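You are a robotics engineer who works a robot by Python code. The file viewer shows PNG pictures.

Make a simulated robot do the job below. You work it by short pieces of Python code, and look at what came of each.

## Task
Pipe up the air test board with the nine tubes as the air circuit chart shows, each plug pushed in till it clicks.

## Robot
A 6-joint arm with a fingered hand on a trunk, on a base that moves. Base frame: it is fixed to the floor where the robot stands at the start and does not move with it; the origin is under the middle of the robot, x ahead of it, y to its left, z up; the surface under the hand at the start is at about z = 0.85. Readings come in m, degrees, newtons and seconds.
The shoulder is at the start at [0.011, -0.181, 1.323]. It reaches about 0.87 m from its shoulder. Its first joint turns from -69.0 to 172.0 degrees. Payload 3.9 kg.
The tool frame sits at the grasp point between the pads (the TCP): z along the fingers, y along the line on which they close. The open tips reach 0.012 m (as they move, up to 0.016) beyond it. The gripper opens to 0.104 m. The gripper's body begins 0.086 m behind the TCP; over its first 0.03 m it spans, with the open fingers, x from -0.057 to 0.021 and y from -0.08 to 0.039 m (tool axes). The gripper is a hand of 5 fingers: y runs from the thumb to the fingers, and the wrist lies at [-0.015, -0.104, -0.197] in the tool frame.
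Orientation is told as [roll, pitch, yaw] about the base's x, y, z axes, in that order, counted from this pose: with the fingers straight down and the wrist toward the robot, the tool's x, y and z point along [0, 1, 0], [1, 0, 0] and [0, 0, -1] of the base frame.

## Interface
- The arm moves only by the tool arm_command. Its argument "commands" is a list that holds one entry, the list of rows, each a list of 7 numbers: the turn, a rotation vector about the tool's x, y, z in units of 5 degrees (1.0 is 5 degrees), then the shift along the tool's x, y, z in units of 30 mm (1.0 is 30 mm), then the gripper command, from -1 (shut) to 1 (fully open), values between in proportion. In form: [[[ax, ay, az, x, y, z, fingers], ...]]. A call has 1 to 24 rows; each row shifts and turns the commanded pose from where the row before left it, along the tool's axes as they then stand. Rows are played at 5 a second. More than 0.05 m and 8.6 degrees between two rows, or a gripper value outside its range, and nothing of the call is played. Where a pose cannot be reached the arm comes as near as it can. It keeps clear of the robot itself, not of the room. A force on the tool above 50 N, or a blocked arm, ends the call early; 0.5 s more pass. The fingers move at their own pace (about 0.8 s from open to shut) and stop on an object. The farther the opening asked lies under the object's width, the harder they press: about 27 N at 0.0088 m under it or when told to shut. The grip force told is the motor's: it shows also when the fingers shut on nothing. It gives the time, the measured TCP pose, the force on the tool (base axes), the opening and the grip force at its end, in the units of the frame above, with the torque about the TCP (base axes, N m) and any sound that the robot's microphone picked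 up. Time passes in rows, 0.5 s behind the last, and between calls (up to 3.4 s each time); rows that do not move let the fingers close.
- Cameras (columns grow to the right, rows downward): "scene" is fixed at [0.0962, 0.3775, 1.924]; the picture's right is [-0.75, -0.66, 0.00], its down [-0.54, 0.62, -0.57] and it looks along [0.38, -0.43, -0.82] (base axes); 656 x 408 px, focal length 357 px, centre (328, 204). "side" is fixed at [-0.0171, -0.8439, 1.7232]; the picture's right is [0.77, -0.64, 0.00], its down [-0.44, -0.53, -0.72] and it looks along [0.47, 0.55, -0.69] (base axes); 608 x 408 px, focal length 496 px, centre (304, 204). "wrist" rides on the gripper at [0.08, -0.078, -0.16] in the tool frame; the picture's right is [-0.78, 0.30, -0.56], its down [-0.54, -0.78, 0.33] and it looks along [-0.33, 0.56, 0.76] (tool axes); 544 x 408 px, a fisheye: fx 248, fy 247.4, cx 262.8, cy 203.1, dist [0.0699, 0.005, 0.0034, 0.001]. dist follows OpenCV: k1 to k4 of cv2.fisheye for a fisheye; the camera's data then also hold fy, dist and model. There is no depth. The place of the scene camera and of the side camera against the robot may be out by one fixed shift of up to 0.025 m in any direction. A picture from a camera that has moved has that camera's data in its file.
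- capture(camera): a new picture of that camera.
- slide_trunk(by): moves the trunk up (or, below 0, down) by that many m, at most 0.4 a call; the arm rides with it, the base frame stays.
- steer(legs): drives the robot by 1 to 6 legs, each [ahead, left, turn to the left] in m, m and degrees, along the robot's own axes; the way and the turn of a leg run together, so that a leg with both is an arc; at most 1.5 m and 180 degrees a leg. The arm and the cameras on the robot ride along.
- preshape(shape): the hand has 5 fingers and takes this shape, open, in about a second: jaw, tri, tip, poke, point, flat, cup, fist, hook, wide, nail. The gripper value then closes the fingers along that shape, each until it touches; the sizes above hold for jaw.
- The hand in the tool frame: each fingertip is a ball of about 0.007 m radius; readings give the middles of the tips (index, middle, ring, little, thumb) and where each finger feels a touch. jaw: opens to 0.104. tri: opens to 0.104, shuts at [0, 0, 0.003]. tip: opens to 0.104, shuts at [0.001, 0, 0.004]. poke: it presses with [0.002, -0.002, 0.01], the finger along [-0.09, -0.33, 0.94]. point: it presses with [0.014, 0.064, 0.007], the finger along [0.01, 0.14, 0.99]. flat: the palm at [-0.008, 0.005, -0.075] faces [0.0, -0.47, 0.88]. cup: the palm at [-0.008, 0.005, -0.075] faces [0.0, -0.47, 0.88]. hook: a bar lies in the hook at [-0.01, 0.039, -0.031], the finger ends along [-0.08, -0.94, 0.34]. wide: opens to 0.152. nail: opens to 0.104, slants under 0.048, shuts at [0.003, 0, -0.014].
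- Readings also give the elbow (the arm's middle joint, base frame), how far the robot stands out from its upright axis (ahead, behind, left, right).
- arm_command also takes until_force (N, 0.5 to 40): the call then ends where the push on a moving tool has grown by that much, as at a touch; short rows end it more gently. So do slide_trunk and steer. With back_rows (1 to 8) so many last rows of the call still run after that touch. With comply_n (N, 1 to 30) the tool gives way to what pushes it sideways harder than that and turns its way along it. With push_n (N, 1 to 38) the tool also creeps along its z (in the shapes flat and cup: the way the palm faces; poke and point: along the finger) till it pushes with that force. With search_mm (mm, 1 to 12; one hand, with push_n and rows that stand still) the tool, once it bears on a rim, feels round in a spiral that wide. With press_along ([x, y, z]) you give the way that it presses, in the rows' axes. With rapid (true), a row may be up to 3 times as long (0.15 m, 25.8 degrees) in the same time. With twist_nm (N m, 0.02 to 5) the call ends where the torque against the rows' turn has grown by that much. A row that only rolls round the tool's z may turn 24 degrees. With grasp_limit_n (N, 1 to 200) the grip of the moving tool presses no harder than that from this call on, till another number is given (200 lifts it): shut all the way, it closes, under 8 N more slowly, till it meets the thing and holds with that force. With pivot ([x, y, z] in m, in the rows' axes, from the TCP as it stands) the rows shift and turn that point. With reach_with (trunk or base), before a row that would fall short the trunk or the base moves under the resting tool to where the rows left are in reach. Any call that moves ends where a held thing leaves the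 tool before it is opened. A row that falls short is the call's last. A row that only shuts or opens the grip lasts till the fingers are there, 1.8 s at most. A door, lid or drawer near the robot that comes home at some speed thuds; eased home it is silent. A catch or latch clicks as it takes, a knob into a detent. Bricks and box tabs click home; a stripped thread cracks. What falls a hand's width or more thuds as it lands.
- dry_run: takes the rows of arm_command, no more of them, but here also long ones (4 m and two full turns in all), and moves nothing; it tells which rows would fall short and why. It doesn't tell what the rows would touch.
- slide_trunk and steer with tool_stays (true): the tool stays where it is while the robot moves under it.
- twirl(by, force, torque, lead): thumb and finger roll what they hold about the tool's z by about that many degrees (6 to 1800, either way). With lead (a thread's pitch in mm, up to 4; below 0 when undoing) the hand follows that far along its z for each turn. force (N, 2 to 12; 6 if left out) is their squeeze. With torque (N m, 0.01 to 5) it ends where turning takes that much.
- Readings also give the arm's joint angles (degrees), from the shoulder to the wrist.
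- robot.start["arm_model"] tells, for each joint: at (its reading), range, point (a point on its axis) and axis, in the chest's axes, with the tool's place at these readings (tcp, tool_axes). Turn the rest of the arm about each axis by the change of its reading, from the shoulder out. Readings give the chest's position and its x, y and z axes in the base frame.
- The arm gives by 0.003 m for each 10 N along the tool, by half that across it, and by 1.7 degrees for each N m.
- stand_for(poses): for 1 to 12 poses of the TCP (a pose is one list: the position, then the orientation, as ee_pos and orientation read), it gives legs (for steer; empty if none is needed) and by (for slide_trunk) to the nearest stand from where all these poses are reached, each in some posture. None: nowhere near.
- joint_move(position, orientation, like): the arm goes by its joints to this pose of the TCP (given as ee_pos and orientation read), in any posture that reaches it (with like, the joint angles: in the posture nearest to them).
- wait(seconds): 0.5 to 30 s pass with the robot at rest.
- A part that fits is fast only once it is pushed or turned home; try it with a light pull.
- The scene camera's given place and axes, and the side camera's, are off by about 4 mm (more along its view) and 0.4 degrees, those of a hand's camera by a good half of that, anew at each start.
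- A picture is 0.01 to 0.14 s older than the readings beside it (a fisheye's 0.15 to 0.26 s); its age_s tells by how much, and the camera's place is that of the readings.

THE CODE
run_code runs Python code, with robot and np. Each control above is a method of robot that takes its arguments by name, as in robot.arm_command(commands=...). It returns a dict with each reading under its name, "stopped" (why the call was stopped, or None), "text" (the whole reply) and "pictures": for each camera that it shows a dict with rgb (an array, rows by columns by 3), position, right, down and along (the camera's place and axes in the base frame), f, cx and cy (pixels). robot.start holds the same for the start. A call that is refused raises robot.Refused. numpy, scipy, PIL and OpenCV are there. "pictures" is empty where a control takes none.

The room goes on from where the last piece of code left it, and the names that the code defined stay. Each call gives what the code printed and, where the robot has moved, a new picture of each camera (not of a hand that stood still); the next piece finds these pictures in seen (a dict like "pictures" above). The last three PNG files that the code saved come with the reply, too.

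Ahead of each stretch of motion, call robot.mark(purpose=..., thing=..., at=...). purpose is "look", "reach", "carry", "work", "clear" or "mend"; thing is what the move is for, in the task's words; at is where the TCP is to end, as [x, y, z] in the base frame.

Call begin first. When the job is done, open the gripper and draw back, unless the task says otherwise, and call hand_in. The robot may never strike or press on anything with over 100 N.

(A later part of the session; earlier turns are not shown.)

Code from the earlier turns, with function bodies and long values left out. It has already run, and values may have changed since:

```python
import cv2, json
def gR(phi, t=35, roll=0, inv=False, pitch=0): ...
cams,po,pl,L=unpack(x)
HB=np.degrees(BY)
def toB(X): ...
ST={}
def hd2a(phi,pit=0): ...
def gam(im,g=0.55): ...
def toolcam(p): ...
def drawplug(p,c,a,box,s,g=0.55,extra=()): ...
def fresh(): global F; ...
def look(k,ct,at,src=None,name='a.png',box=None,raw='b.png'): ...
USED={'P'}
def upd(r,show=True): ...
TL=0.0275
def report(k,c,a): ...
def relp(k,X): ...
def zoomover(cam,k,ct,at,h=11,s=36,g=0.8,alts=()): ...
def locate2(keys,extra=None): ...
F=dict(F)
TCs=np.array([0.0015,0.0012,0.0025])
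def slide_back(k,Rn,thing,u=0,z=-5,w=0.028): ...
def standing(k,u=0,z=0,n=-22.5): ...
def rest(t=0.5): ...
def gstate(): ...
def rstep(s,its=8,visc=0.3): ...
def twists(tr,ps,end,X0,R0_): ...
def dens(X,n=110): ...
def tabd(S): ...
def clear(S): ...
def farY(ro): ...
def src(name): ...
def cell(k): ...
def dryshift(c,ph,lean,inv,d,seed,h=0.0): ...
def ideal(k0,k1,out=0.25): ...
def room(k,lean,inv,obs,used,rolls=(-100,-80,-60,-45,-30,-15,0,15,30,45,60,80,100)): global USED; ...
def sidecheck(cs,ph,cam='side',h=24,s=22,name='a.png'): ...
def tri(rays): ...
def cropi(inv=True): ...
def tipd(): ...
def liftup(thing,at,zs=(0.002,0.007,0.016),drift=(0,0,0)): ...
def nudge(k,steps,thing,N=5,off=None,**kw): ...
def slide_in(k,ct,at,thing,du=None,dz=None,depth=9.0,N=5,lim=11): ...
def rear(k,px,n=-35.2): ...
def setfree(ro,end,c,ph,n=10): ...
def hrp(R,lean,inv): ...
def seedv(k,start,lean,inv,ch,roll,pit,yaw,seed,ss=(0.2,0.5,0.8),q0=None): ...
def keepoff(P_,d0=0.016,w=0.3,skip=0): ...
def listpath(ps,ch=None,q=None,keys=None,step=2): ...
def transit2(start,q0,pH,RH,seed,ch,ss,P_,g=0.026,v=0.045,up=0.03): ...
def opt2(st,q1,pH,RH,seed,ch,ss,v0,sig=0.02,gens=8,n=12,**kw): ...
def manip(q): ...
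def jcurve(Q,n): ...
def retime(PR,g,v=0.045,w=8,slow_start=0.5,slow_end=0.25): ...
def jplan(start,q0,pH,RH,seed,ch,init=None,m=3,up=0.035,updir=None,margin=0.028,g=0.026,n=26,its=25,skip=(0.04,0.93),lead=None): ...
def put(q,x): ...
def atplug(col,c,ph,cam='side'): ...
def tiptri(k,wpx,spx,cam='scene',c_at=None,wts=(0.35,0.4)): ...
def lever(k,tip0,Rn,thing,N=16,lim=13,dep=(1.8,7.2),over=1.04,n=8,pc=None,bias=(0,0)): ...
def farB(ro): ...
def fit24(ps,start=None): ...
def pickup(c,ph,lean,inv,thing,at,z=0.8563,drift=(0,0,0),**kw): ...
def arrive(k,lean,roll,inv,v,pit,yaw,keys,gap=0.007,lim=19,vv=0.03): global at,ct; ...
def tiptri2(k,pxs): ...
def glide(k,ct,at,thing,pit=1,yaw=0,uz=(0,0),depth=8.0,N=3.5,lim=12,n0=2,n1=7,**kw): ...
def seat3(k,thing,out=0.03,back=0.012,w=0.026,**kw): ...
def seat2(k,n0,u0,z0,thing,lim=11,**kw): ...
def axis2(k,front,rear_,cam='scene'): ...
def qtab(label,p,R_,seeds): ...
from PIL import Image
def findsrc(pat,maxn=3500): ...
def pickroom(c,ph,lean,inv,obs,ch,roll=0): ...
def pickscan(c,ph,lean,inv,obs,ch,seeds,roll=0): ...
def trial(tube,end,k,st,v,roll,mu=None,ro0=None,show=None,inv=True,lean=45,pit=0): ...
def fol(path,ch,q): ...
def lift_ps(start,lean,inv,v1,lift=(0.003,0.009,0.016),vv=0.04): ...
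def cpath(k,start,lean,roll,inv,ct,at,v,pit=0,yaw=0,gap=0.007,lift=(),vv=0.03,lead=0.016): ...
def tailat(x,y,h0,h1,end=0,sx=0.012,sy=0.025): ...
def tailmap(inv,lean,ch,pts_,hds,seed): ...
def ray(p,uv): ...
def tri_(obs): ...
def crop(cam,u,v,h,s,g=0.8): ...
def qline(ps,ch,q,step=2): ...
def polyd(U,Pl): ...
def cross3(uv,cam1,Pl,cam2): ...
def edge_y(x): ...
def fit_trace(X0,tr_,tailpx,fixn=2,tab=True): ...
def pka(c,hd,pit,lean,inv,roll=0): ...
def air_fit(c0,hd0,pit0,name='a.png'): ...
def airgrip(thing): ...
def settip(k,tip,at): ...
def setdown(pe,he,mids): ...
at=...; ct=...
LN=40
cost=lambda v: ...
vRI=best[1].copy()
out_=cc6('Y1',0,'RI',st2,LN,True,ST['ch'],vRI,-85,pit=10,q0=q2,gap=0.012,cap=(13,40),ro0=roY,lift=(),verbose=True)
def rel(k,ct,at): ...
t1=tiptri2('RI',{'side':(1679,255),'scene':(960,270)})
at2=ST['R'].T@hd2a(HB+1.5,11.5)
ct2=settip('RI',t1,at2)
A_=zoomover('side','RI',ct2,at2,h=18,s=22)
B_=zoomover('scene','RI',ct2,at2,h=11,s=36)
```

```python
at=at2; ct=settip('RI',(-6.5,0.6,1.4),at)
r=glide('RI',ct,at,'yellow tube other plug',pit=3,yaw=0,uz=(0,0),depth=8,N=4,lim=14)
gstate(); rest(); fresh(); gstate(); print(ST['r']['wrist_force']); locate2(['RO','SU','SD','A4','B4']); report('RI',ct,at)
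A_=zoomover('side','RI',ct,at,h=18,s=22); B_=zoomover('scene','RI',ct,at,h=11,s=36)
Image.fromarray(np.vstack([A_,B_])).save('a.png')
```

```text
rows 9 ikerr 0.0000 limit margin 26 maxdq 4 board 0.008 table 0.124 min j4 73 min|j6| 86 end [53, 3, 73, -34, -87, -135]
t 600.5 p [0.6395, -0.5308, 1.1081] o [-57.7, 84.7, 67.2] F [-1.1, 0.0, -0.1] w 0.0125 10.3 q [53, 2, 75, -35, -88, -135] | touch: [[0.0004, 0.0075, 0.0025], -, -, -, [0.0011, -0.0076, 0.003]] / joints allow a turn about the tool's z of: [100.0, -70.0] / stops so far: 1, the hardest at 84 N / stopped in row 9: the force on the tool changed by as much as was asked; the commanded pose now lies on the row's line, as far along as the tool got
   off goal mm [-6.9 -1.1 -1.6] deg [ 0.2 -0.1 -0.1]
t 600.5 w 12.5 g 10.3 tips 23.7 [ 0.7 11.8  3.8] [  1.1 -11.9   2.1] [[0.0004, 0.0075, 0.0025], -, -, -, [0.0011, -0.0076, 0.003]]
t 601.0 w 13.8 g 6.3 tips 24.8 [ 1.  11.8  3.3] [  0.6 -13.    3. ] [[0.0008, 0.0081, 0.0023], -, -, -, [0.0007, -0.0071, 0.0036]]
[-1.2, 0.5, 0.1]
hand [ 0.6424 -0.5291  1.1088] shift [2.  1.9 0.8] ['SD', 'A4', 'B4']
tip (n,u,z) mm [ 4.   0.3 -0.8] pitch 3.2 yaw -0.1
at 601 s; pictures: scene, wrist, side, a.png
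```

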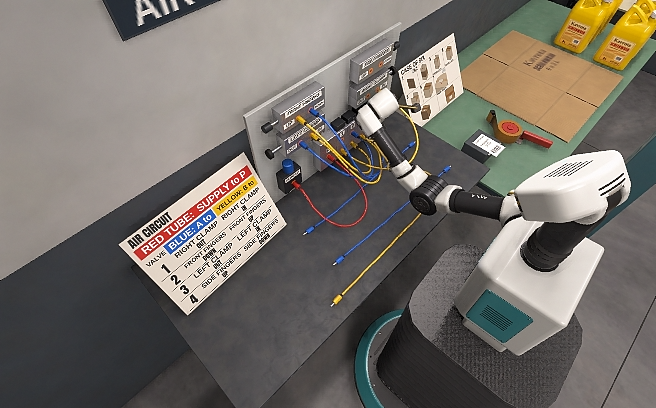

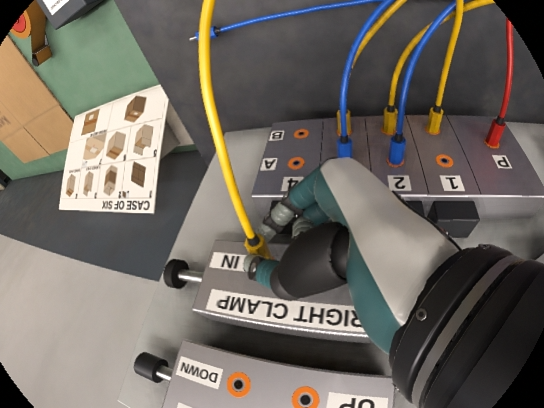

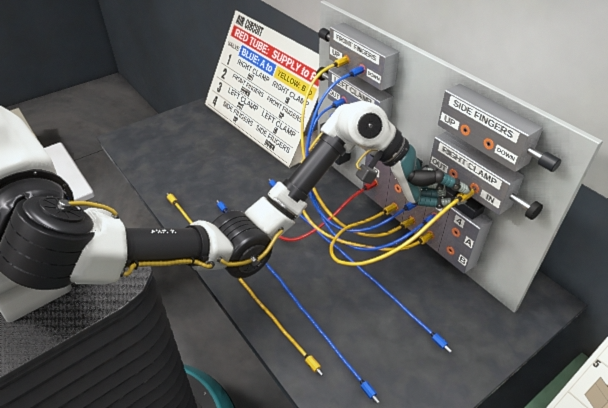

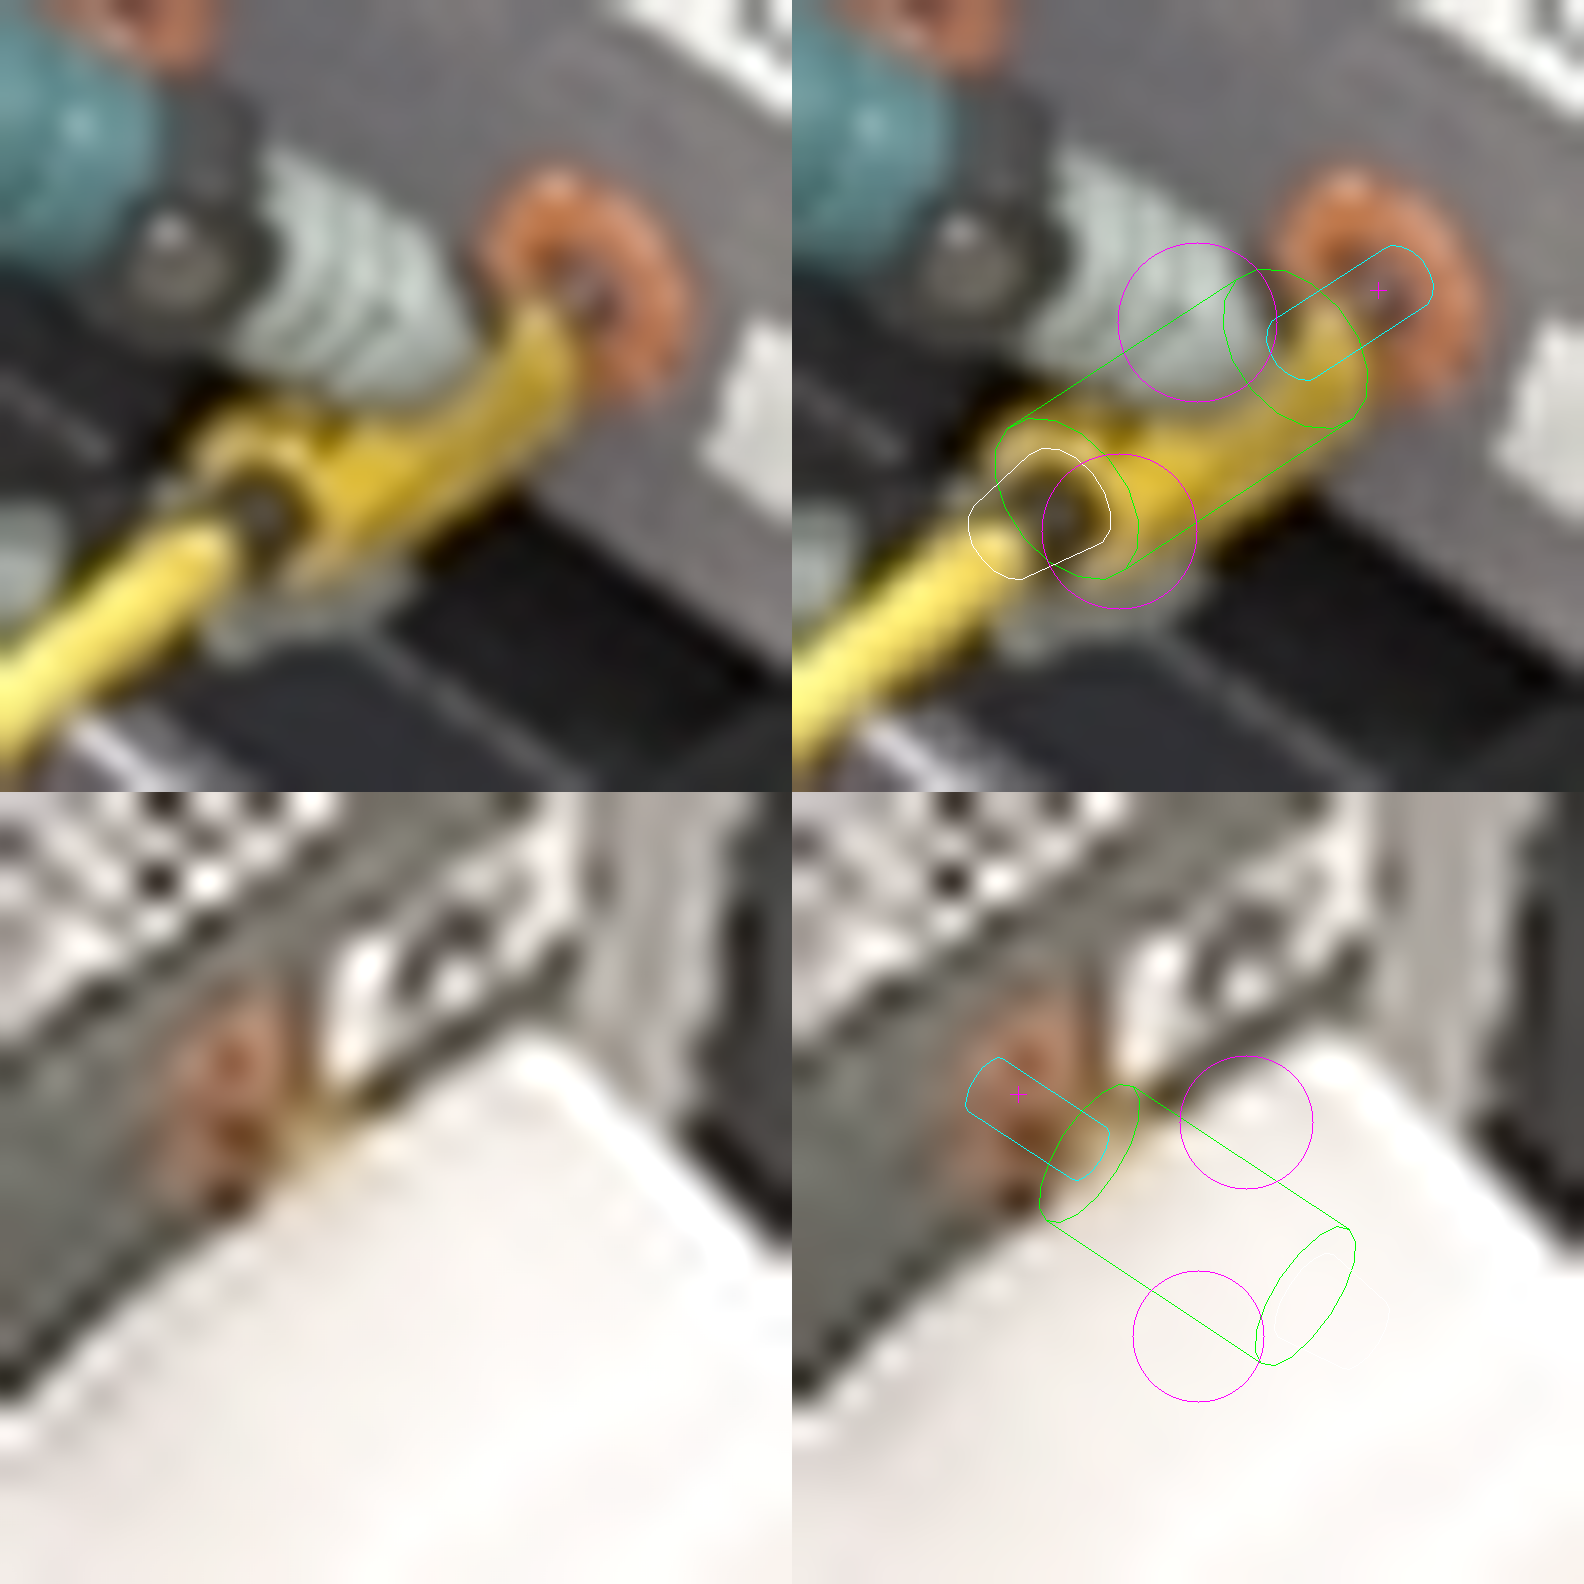

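```python
r=nudge('RI',[(0.8,0,0.2),(1.7,0,0.4),(2.6,0,0.5),(3.4,0,0.5)],'yellow plug into RIGHT CLAMP IN',N=6,grasp_limit_n=12)
rest(); fresh(); gstate(); print(ST['r']['wrist_force']); locate2(['SU','SD','A4','B4']); report('RI',ct,at)
A_=zoomover('side','RI',ct,at,h=18,s=22); Image.fromarray(A_).save('a.png')
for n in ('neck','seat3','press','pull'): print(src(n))
```

```text
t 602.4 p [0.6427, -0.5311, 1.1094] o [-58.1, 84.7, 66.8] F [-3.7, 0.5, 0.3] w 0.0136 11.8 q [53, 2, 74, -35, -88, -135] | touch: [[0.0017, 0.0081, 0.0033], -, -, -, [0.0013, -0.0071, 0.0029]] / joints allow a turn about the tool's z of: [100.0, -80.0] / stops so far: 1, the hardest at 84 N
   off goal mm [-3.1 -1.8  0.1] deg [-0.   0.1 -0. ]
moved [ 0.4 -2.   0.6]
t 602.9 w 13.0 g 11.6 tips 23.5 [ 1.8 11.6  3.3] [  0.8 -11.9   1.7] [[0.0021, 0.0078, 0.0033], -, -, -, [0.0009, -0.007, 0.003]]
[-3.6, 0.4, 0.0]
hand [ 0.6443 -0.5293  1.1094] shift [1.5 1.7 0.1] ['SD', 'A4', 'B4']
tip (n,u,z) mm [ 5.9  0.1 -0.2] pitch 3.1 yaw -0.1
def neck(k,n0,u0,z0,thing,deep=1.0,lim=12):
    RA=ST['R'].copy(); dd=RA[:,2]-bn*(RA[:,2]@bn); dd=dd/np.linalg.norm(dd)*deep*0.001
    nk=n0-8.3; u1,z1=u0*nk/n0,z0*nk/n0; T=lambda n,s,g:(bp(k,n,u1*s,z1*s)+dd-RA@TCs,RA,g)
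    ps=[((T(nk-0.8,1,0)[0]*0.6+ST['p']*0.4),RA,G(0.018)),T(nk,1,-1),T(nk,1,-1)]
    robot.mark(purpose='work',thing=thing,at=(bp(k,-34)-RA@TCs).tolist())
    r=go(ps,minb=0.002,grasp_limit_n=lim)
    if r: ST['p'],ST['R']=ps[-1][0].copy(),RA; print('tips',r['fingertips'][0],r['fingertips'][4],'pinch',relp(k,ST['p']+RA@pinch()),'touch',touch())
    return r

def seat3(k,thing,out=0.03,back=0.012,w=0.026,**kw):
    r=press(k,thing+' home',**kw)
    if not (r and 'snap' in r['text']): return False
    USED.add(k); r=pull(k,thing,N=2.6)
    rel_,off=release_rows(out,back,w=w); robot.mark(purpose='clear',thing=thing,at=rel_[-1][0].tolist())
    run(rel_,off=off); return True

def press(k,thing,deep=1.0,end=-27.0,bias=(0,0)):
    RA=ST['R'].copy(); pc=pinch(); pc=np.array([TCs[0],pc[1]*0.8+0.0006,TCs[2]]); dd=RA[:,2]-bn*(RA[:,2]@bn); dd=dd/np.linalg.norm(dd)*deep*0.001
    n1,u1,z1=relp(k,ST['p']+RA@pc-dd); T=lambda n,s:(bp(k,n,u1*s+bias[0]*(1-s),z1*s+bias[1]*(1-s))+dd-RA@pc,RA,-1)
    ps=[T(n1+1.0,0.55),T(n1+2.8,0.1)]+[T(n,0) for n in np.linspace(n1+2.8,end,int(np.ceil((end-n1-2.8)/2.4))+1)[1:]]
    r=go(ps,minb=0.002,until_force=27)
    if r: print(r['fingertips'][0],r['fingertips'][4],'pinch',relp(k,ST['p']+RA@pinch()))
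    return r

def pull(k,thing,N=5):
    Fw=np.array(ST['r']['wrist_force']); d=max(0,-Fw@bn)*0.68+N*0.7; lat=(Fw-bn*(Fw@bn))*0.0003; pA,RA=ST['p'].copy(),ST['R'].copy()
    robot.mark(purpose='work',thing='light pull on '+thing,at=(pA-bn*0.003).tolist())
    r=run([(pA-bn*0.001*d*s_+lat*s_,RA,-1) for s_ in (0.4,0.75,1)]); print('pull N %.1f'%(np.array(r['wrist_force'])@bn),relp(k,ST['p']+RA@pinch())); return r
at 603 s; pictures: scene, wrist, side, a.png
```

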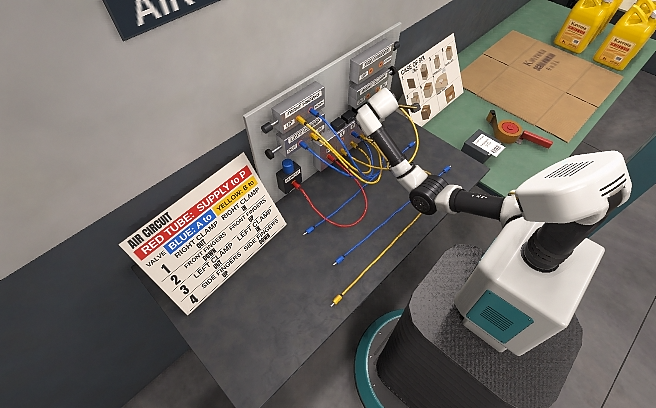

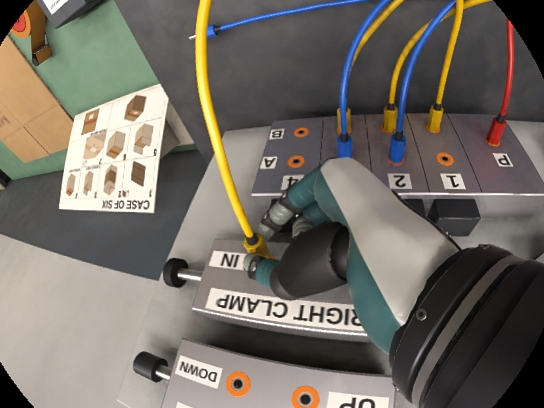

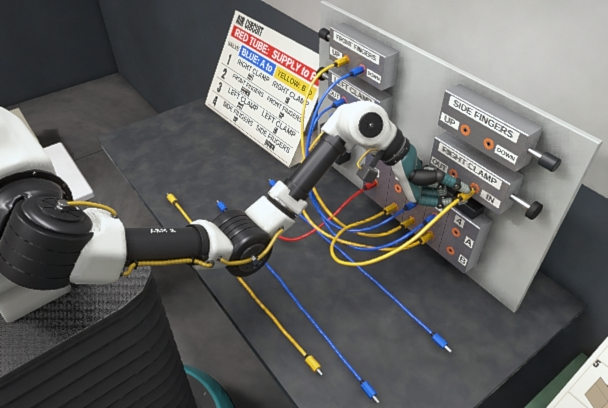

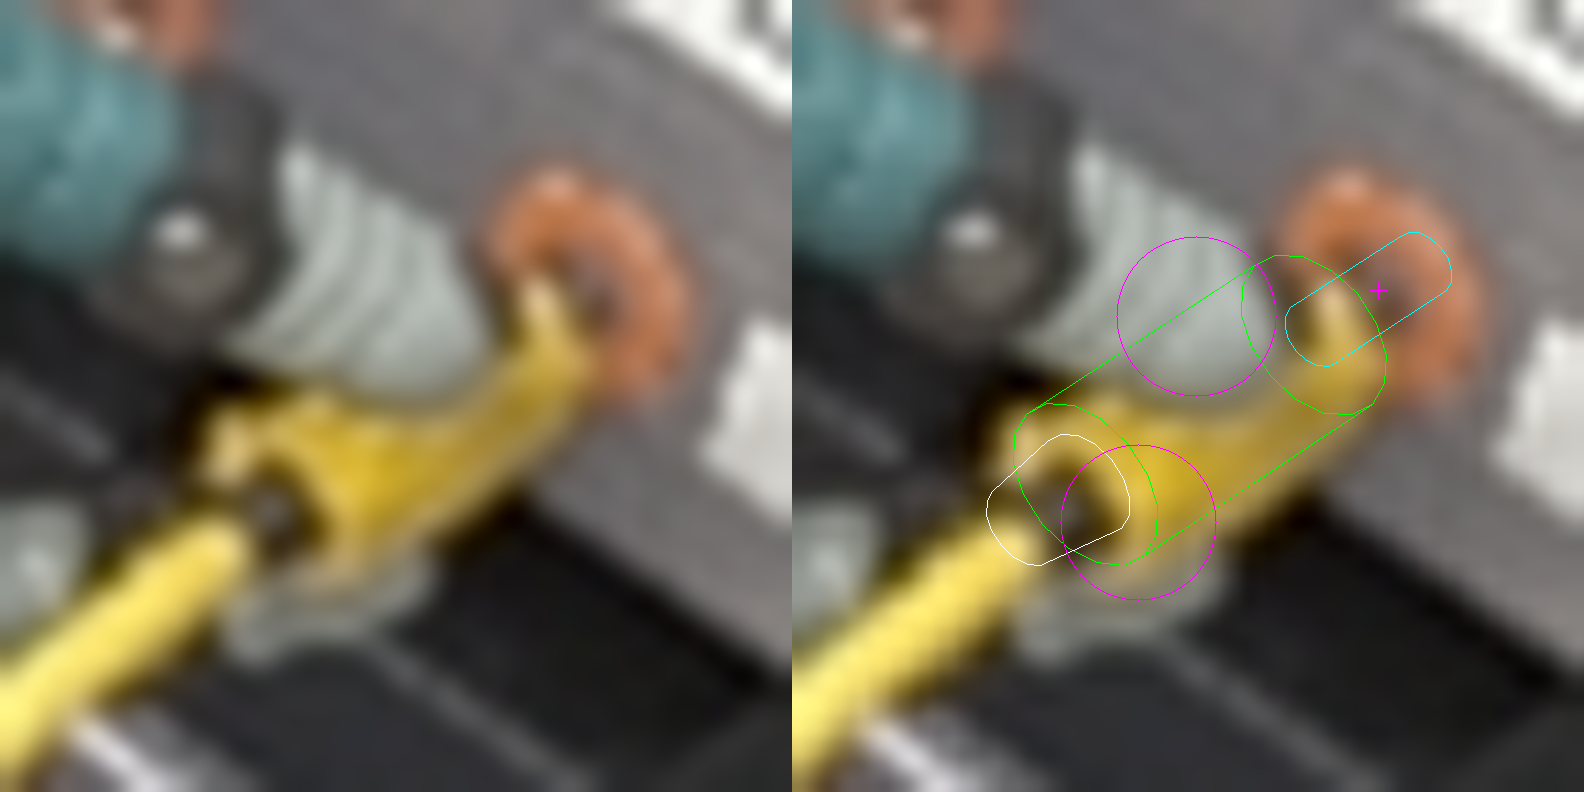

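```python
r=slide_back('RI',gR(HB,43,-85,True),'yellow plug in RIGHT CLAMP IN: fingers behind its shoulder',u=0.3,z=-3.5,w=0.026)
if r:
    rest(); fresh(); locate2(['SU','SD','A4','B4']); gstate(); print('pinch',relp('RI',ST['p']+ST['R']@TCs),ST['r']['wrist_force']); look('RI',*standing('RI',0,-2),F)
```

```text
rows 5 ikerr 0.0000 limit margin 24 maxdq 4 board 0.008 table 0.124 min j4 73 min|j6| 87 end [49, 4, 83, -30, -91, -141]
t 605.9 p [0.6188, -0.5286, 1.1081] o [-40.3, 85.2, 89.0] F [-0.5, -0.3, 0.0] w 0.0286 0.0 q [48, 3, 85, -31, -92, -142] | joints allow a turn about the tool's z of: [100.0, -50.0] / stops so far: 1, the hardest at 84 N
   off goal mm [-4.9 -0.3 -0.3] deg [-0.2  0.2 -0. ]
hand [ 0.6203 -0.5268  1.108 ] shift [ 1.1  1.3 -0.3] ['SD', 'B4']
t 606.4 w 28.6 g 0.1 tips 40.6 [ 0.  19.9  4. ] [ -0.1 -20.7   1.5] None
pinch [-49.6   1.5  -3.9] [-0.4, -0.1, -0.3]
at 606 s; pictures: scene, wrist, side, a.png
```

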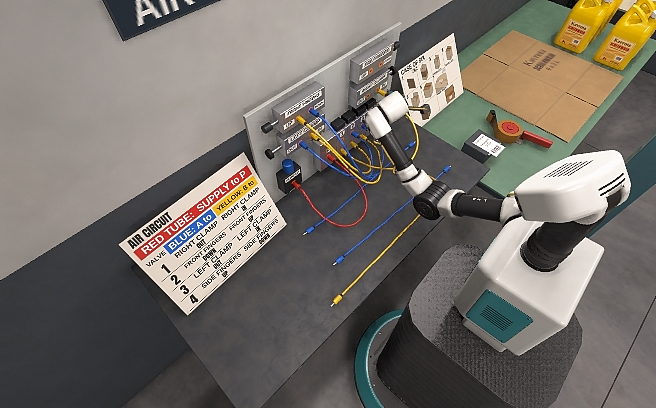

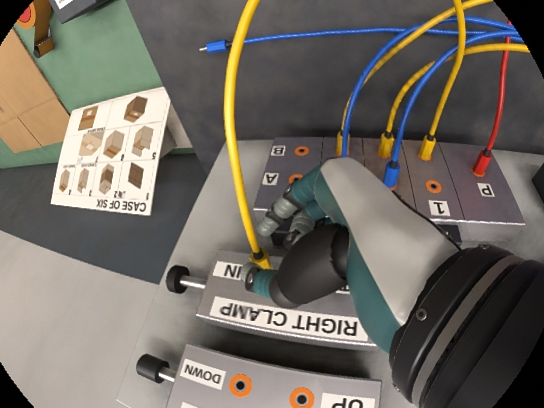

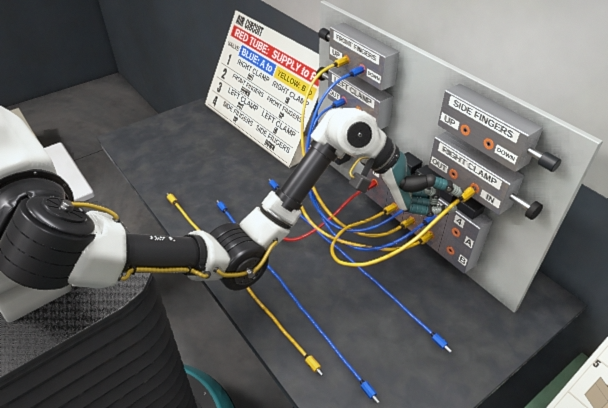

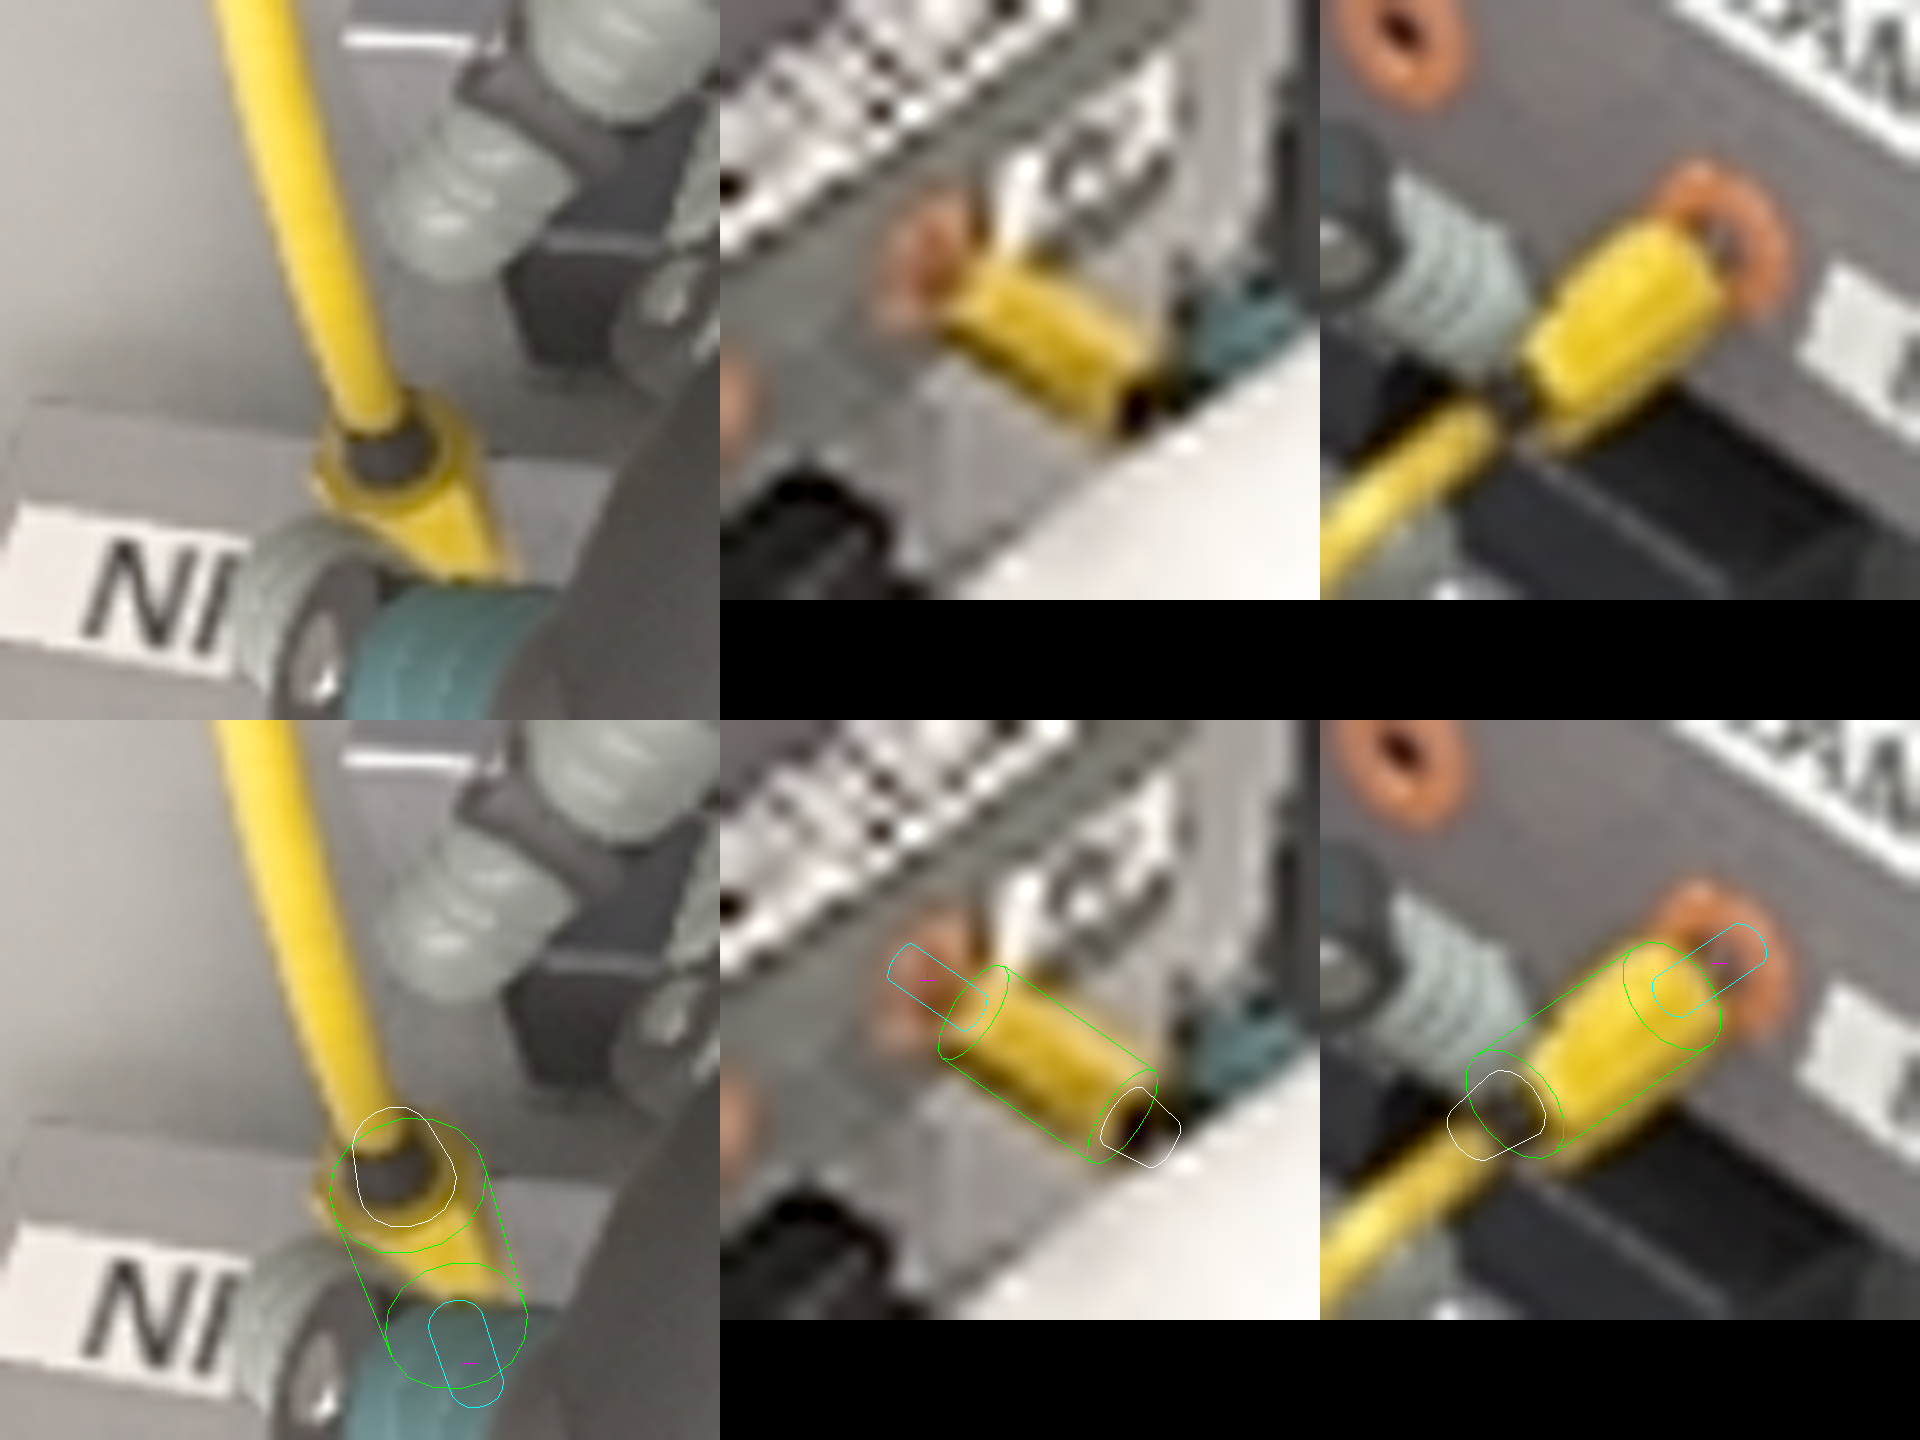

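```python
u0,z0=rear('RI',(397,458))
ok=seat2('RI',-35.0,u0,z0,'yellow plug in RIGHT CLAMP IN'); print(ok,USED)
if ok:
    rest(); fresh(); locate2(['SU','SD','A4','B4']); look('RI',*standing('RI',0,0,-14.2),F)
```

```text
rear u,z [-1.5 -4.3]
rows 3 ikerr 0.0000 limit margin 24 maxdq 1 board 0.033 table 0.123 min j4 82 min|j6| 91 end [49, 4, 82, -30, -91, -141]
t 607.5 p [0.6248, -0.5336, 1.1063] o [-40.7, 85.2, 88.6] F [-0.6, 0.0, -0.4] w 0.0107 0.0 q [49, 4, 83, -31, -91, -142] | touch: [[0.0008, 0.004, 0.0029], -, -, -, -] / joints allow a turn about the tool's z of: [100.0, -50.0] / stops so far: 1, the hardest at 84 N
   off goal mm [-1.4 -2.  -0.2] deg [ 0.1 -0.1  0.2]
tips [0.0019, 0.0104, 0.0034] [0.0005, -0.0136, 0.0017] pinch [-43.   -2.9  -2.6] touch [[0.0008, 0.004, 0.0029], -, -, -, -]
odd pinch
False {'FU', 'P', 'B3', 'LI', 'A3', 'LO', 'S', 'FD', 'B1', 'B2', 'A2'}
at 608 s; pictures: scene, wrist, side
```

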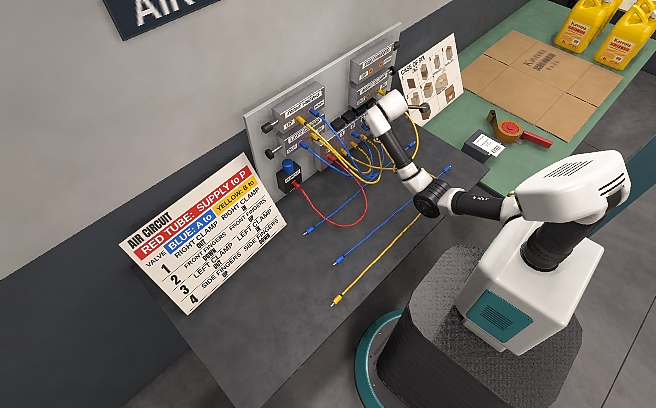

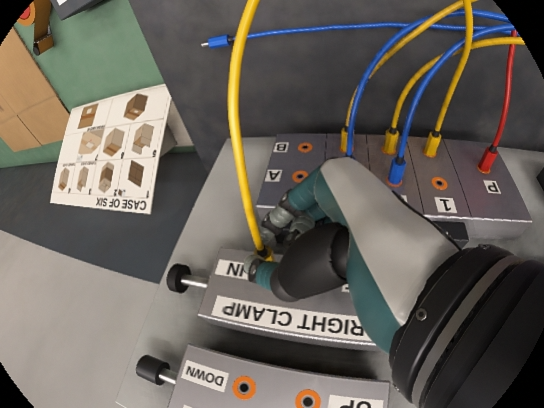

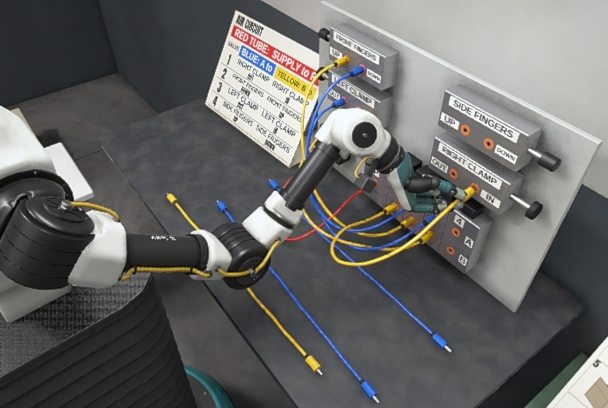

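```python
pN,RN=ST['p'].copy(),ST['R'].copy()
r_=robot.capture(camera='wrist'); print({k:r_[k] for k in r_ if k in ('fingertips','grip_width','finger_force','wrist_force','clock')}); print(r_['text'][:700])
F['wrist']=r_['pictures']['wrist']
Image.fromarray(cv2.resize(gam(F['wrist']['rgb'][205:285,215:295],0.6),None,fx=9,fy=9,interpolation=cv2.INTER_CUBIC)).save('a.png')
```

```text
{}
taken
at 608 s; pictures: a.png
```

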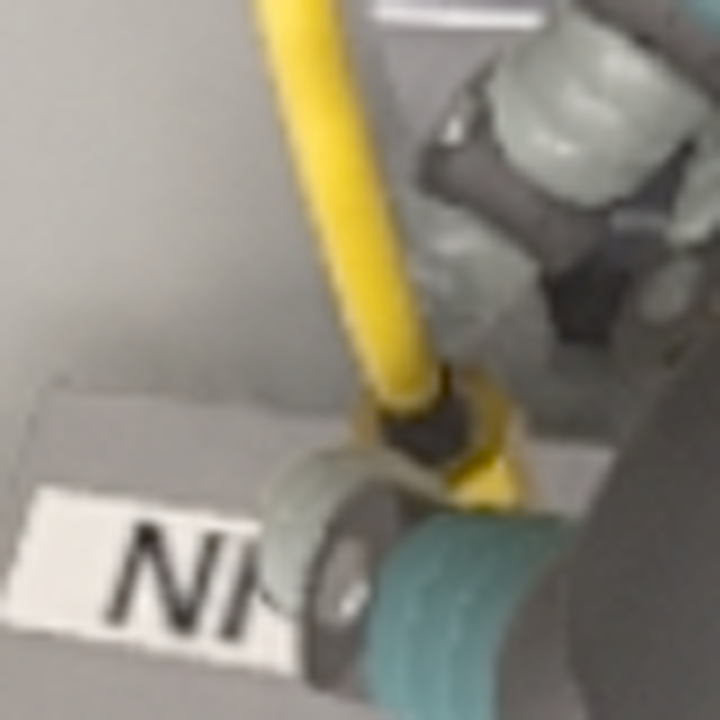

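```python
r=upd(robot.arm_command(commands=[[[0,0,0,0,0,0,-1]]],grasp_limit_n=11),False); gstate(); print(r['wrist_force'])
ST['p'],ST['R']=pN.copy(),RN.copy()
ok=False
if 13.5<tipd()<23 and r['grip_width']<0.0095 and np.linalg.norm(r['wrist_force'])<6:
    ok=seat3('RI','yellow plug in RIGHT CLAMP IN'); print(ok,USED)
if ok:
    rest(); fresh(); locate2(['SU','SD','A4','B4']); look('RI',*standing('RI',0,0,-14.2),F)
```

```text
t 608.3 w 4.1 g 5.9 tips 17.7 [1.1 5.9 3.6] [  0.2 -11.8   2.7] [[-0.0005, 0.0018, 0.0035], -, -, -, [-0.0021, -0.0078, 0.0053]]
[-1.5, -0.5, -0.1]
rows 8 ikerr 0.0000 limit margin 24 maxdq 1 board 0.016 table 0.126 min j4 77 min|j6| 89 end [52, 4, 77, -31, -89, -140]
t 610.5 p [0.6359, -0.5328, 1.111] o [-40.1, 85.2, 88.7] F [-12.8, 0.9, -0.6] w 0.004 11.0 q [52, 3, 78, -32, -90, -140] | touch: [[0.0025, 0.0026, 0.0035], -, -, -, [0.0002, -0.0064, 0.0031]] / joints allow a turn about the tool's z of: [100.0, -60.0] / heard: snap / stops so far: 1, the hardest at 84 N
   off goal mm [-6.7 -2.3  2.1] deg [ 0.1 -0.  -0.3]
[0.0032, 0.0062, 0.0048] [0.003, -0.0104, 0.0028] pinch [-33.8  -5.7   2.2]
t 611.4 p [0.6349, -0.5309, 1.11] o [-41.1, 85.2, 88.3] F [2.5, -0.7, -0.1] w 0.0035 10.8 q [51, 3, 80, -31, -90, -141] | touch: [[0.0012, 0.0018, 0.0027], -, -, -, [-0.0008, -0.0057, 0.0027]] / joints allow a turn about the tool's z of: [100.0, -60.0] / stops so far: 1, the hardest at 84 N
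   off goal mm [ 9.5  1.2 -0.8] deg [-0.  -0.1  0.6]
pull N 2.5 [-34.2  -3.1   1.8]
t 612.6 p [0.6248, -0.5032, 1.1127] o [-40.0, 85.2, 89.2] F [0.1, -0.6, 0.1] w 0.0267 0.0 q [50, -1, 83, -35, -92, -142] | joints allow a turn about the tool's z of: [110.0, -50.0] / stops so far: 1, the hardest at 84 N
   off goal mm [-0.  -2.9  0.1] deg [ 0.   0.1 -0.2]
True {'FU', 'P', 'B3', 'LI', 'A3', 'LO', 'S', 'RI', 'FD', 'B1', 'B2', 'A2'}
hand [ 0.626  -0.5026  1.1128] shift [1.  1.  0.1] ['SU', 'SD', 'A4', 'B4']
at 613 s; pictures: scene, wrist, side, a.png
```

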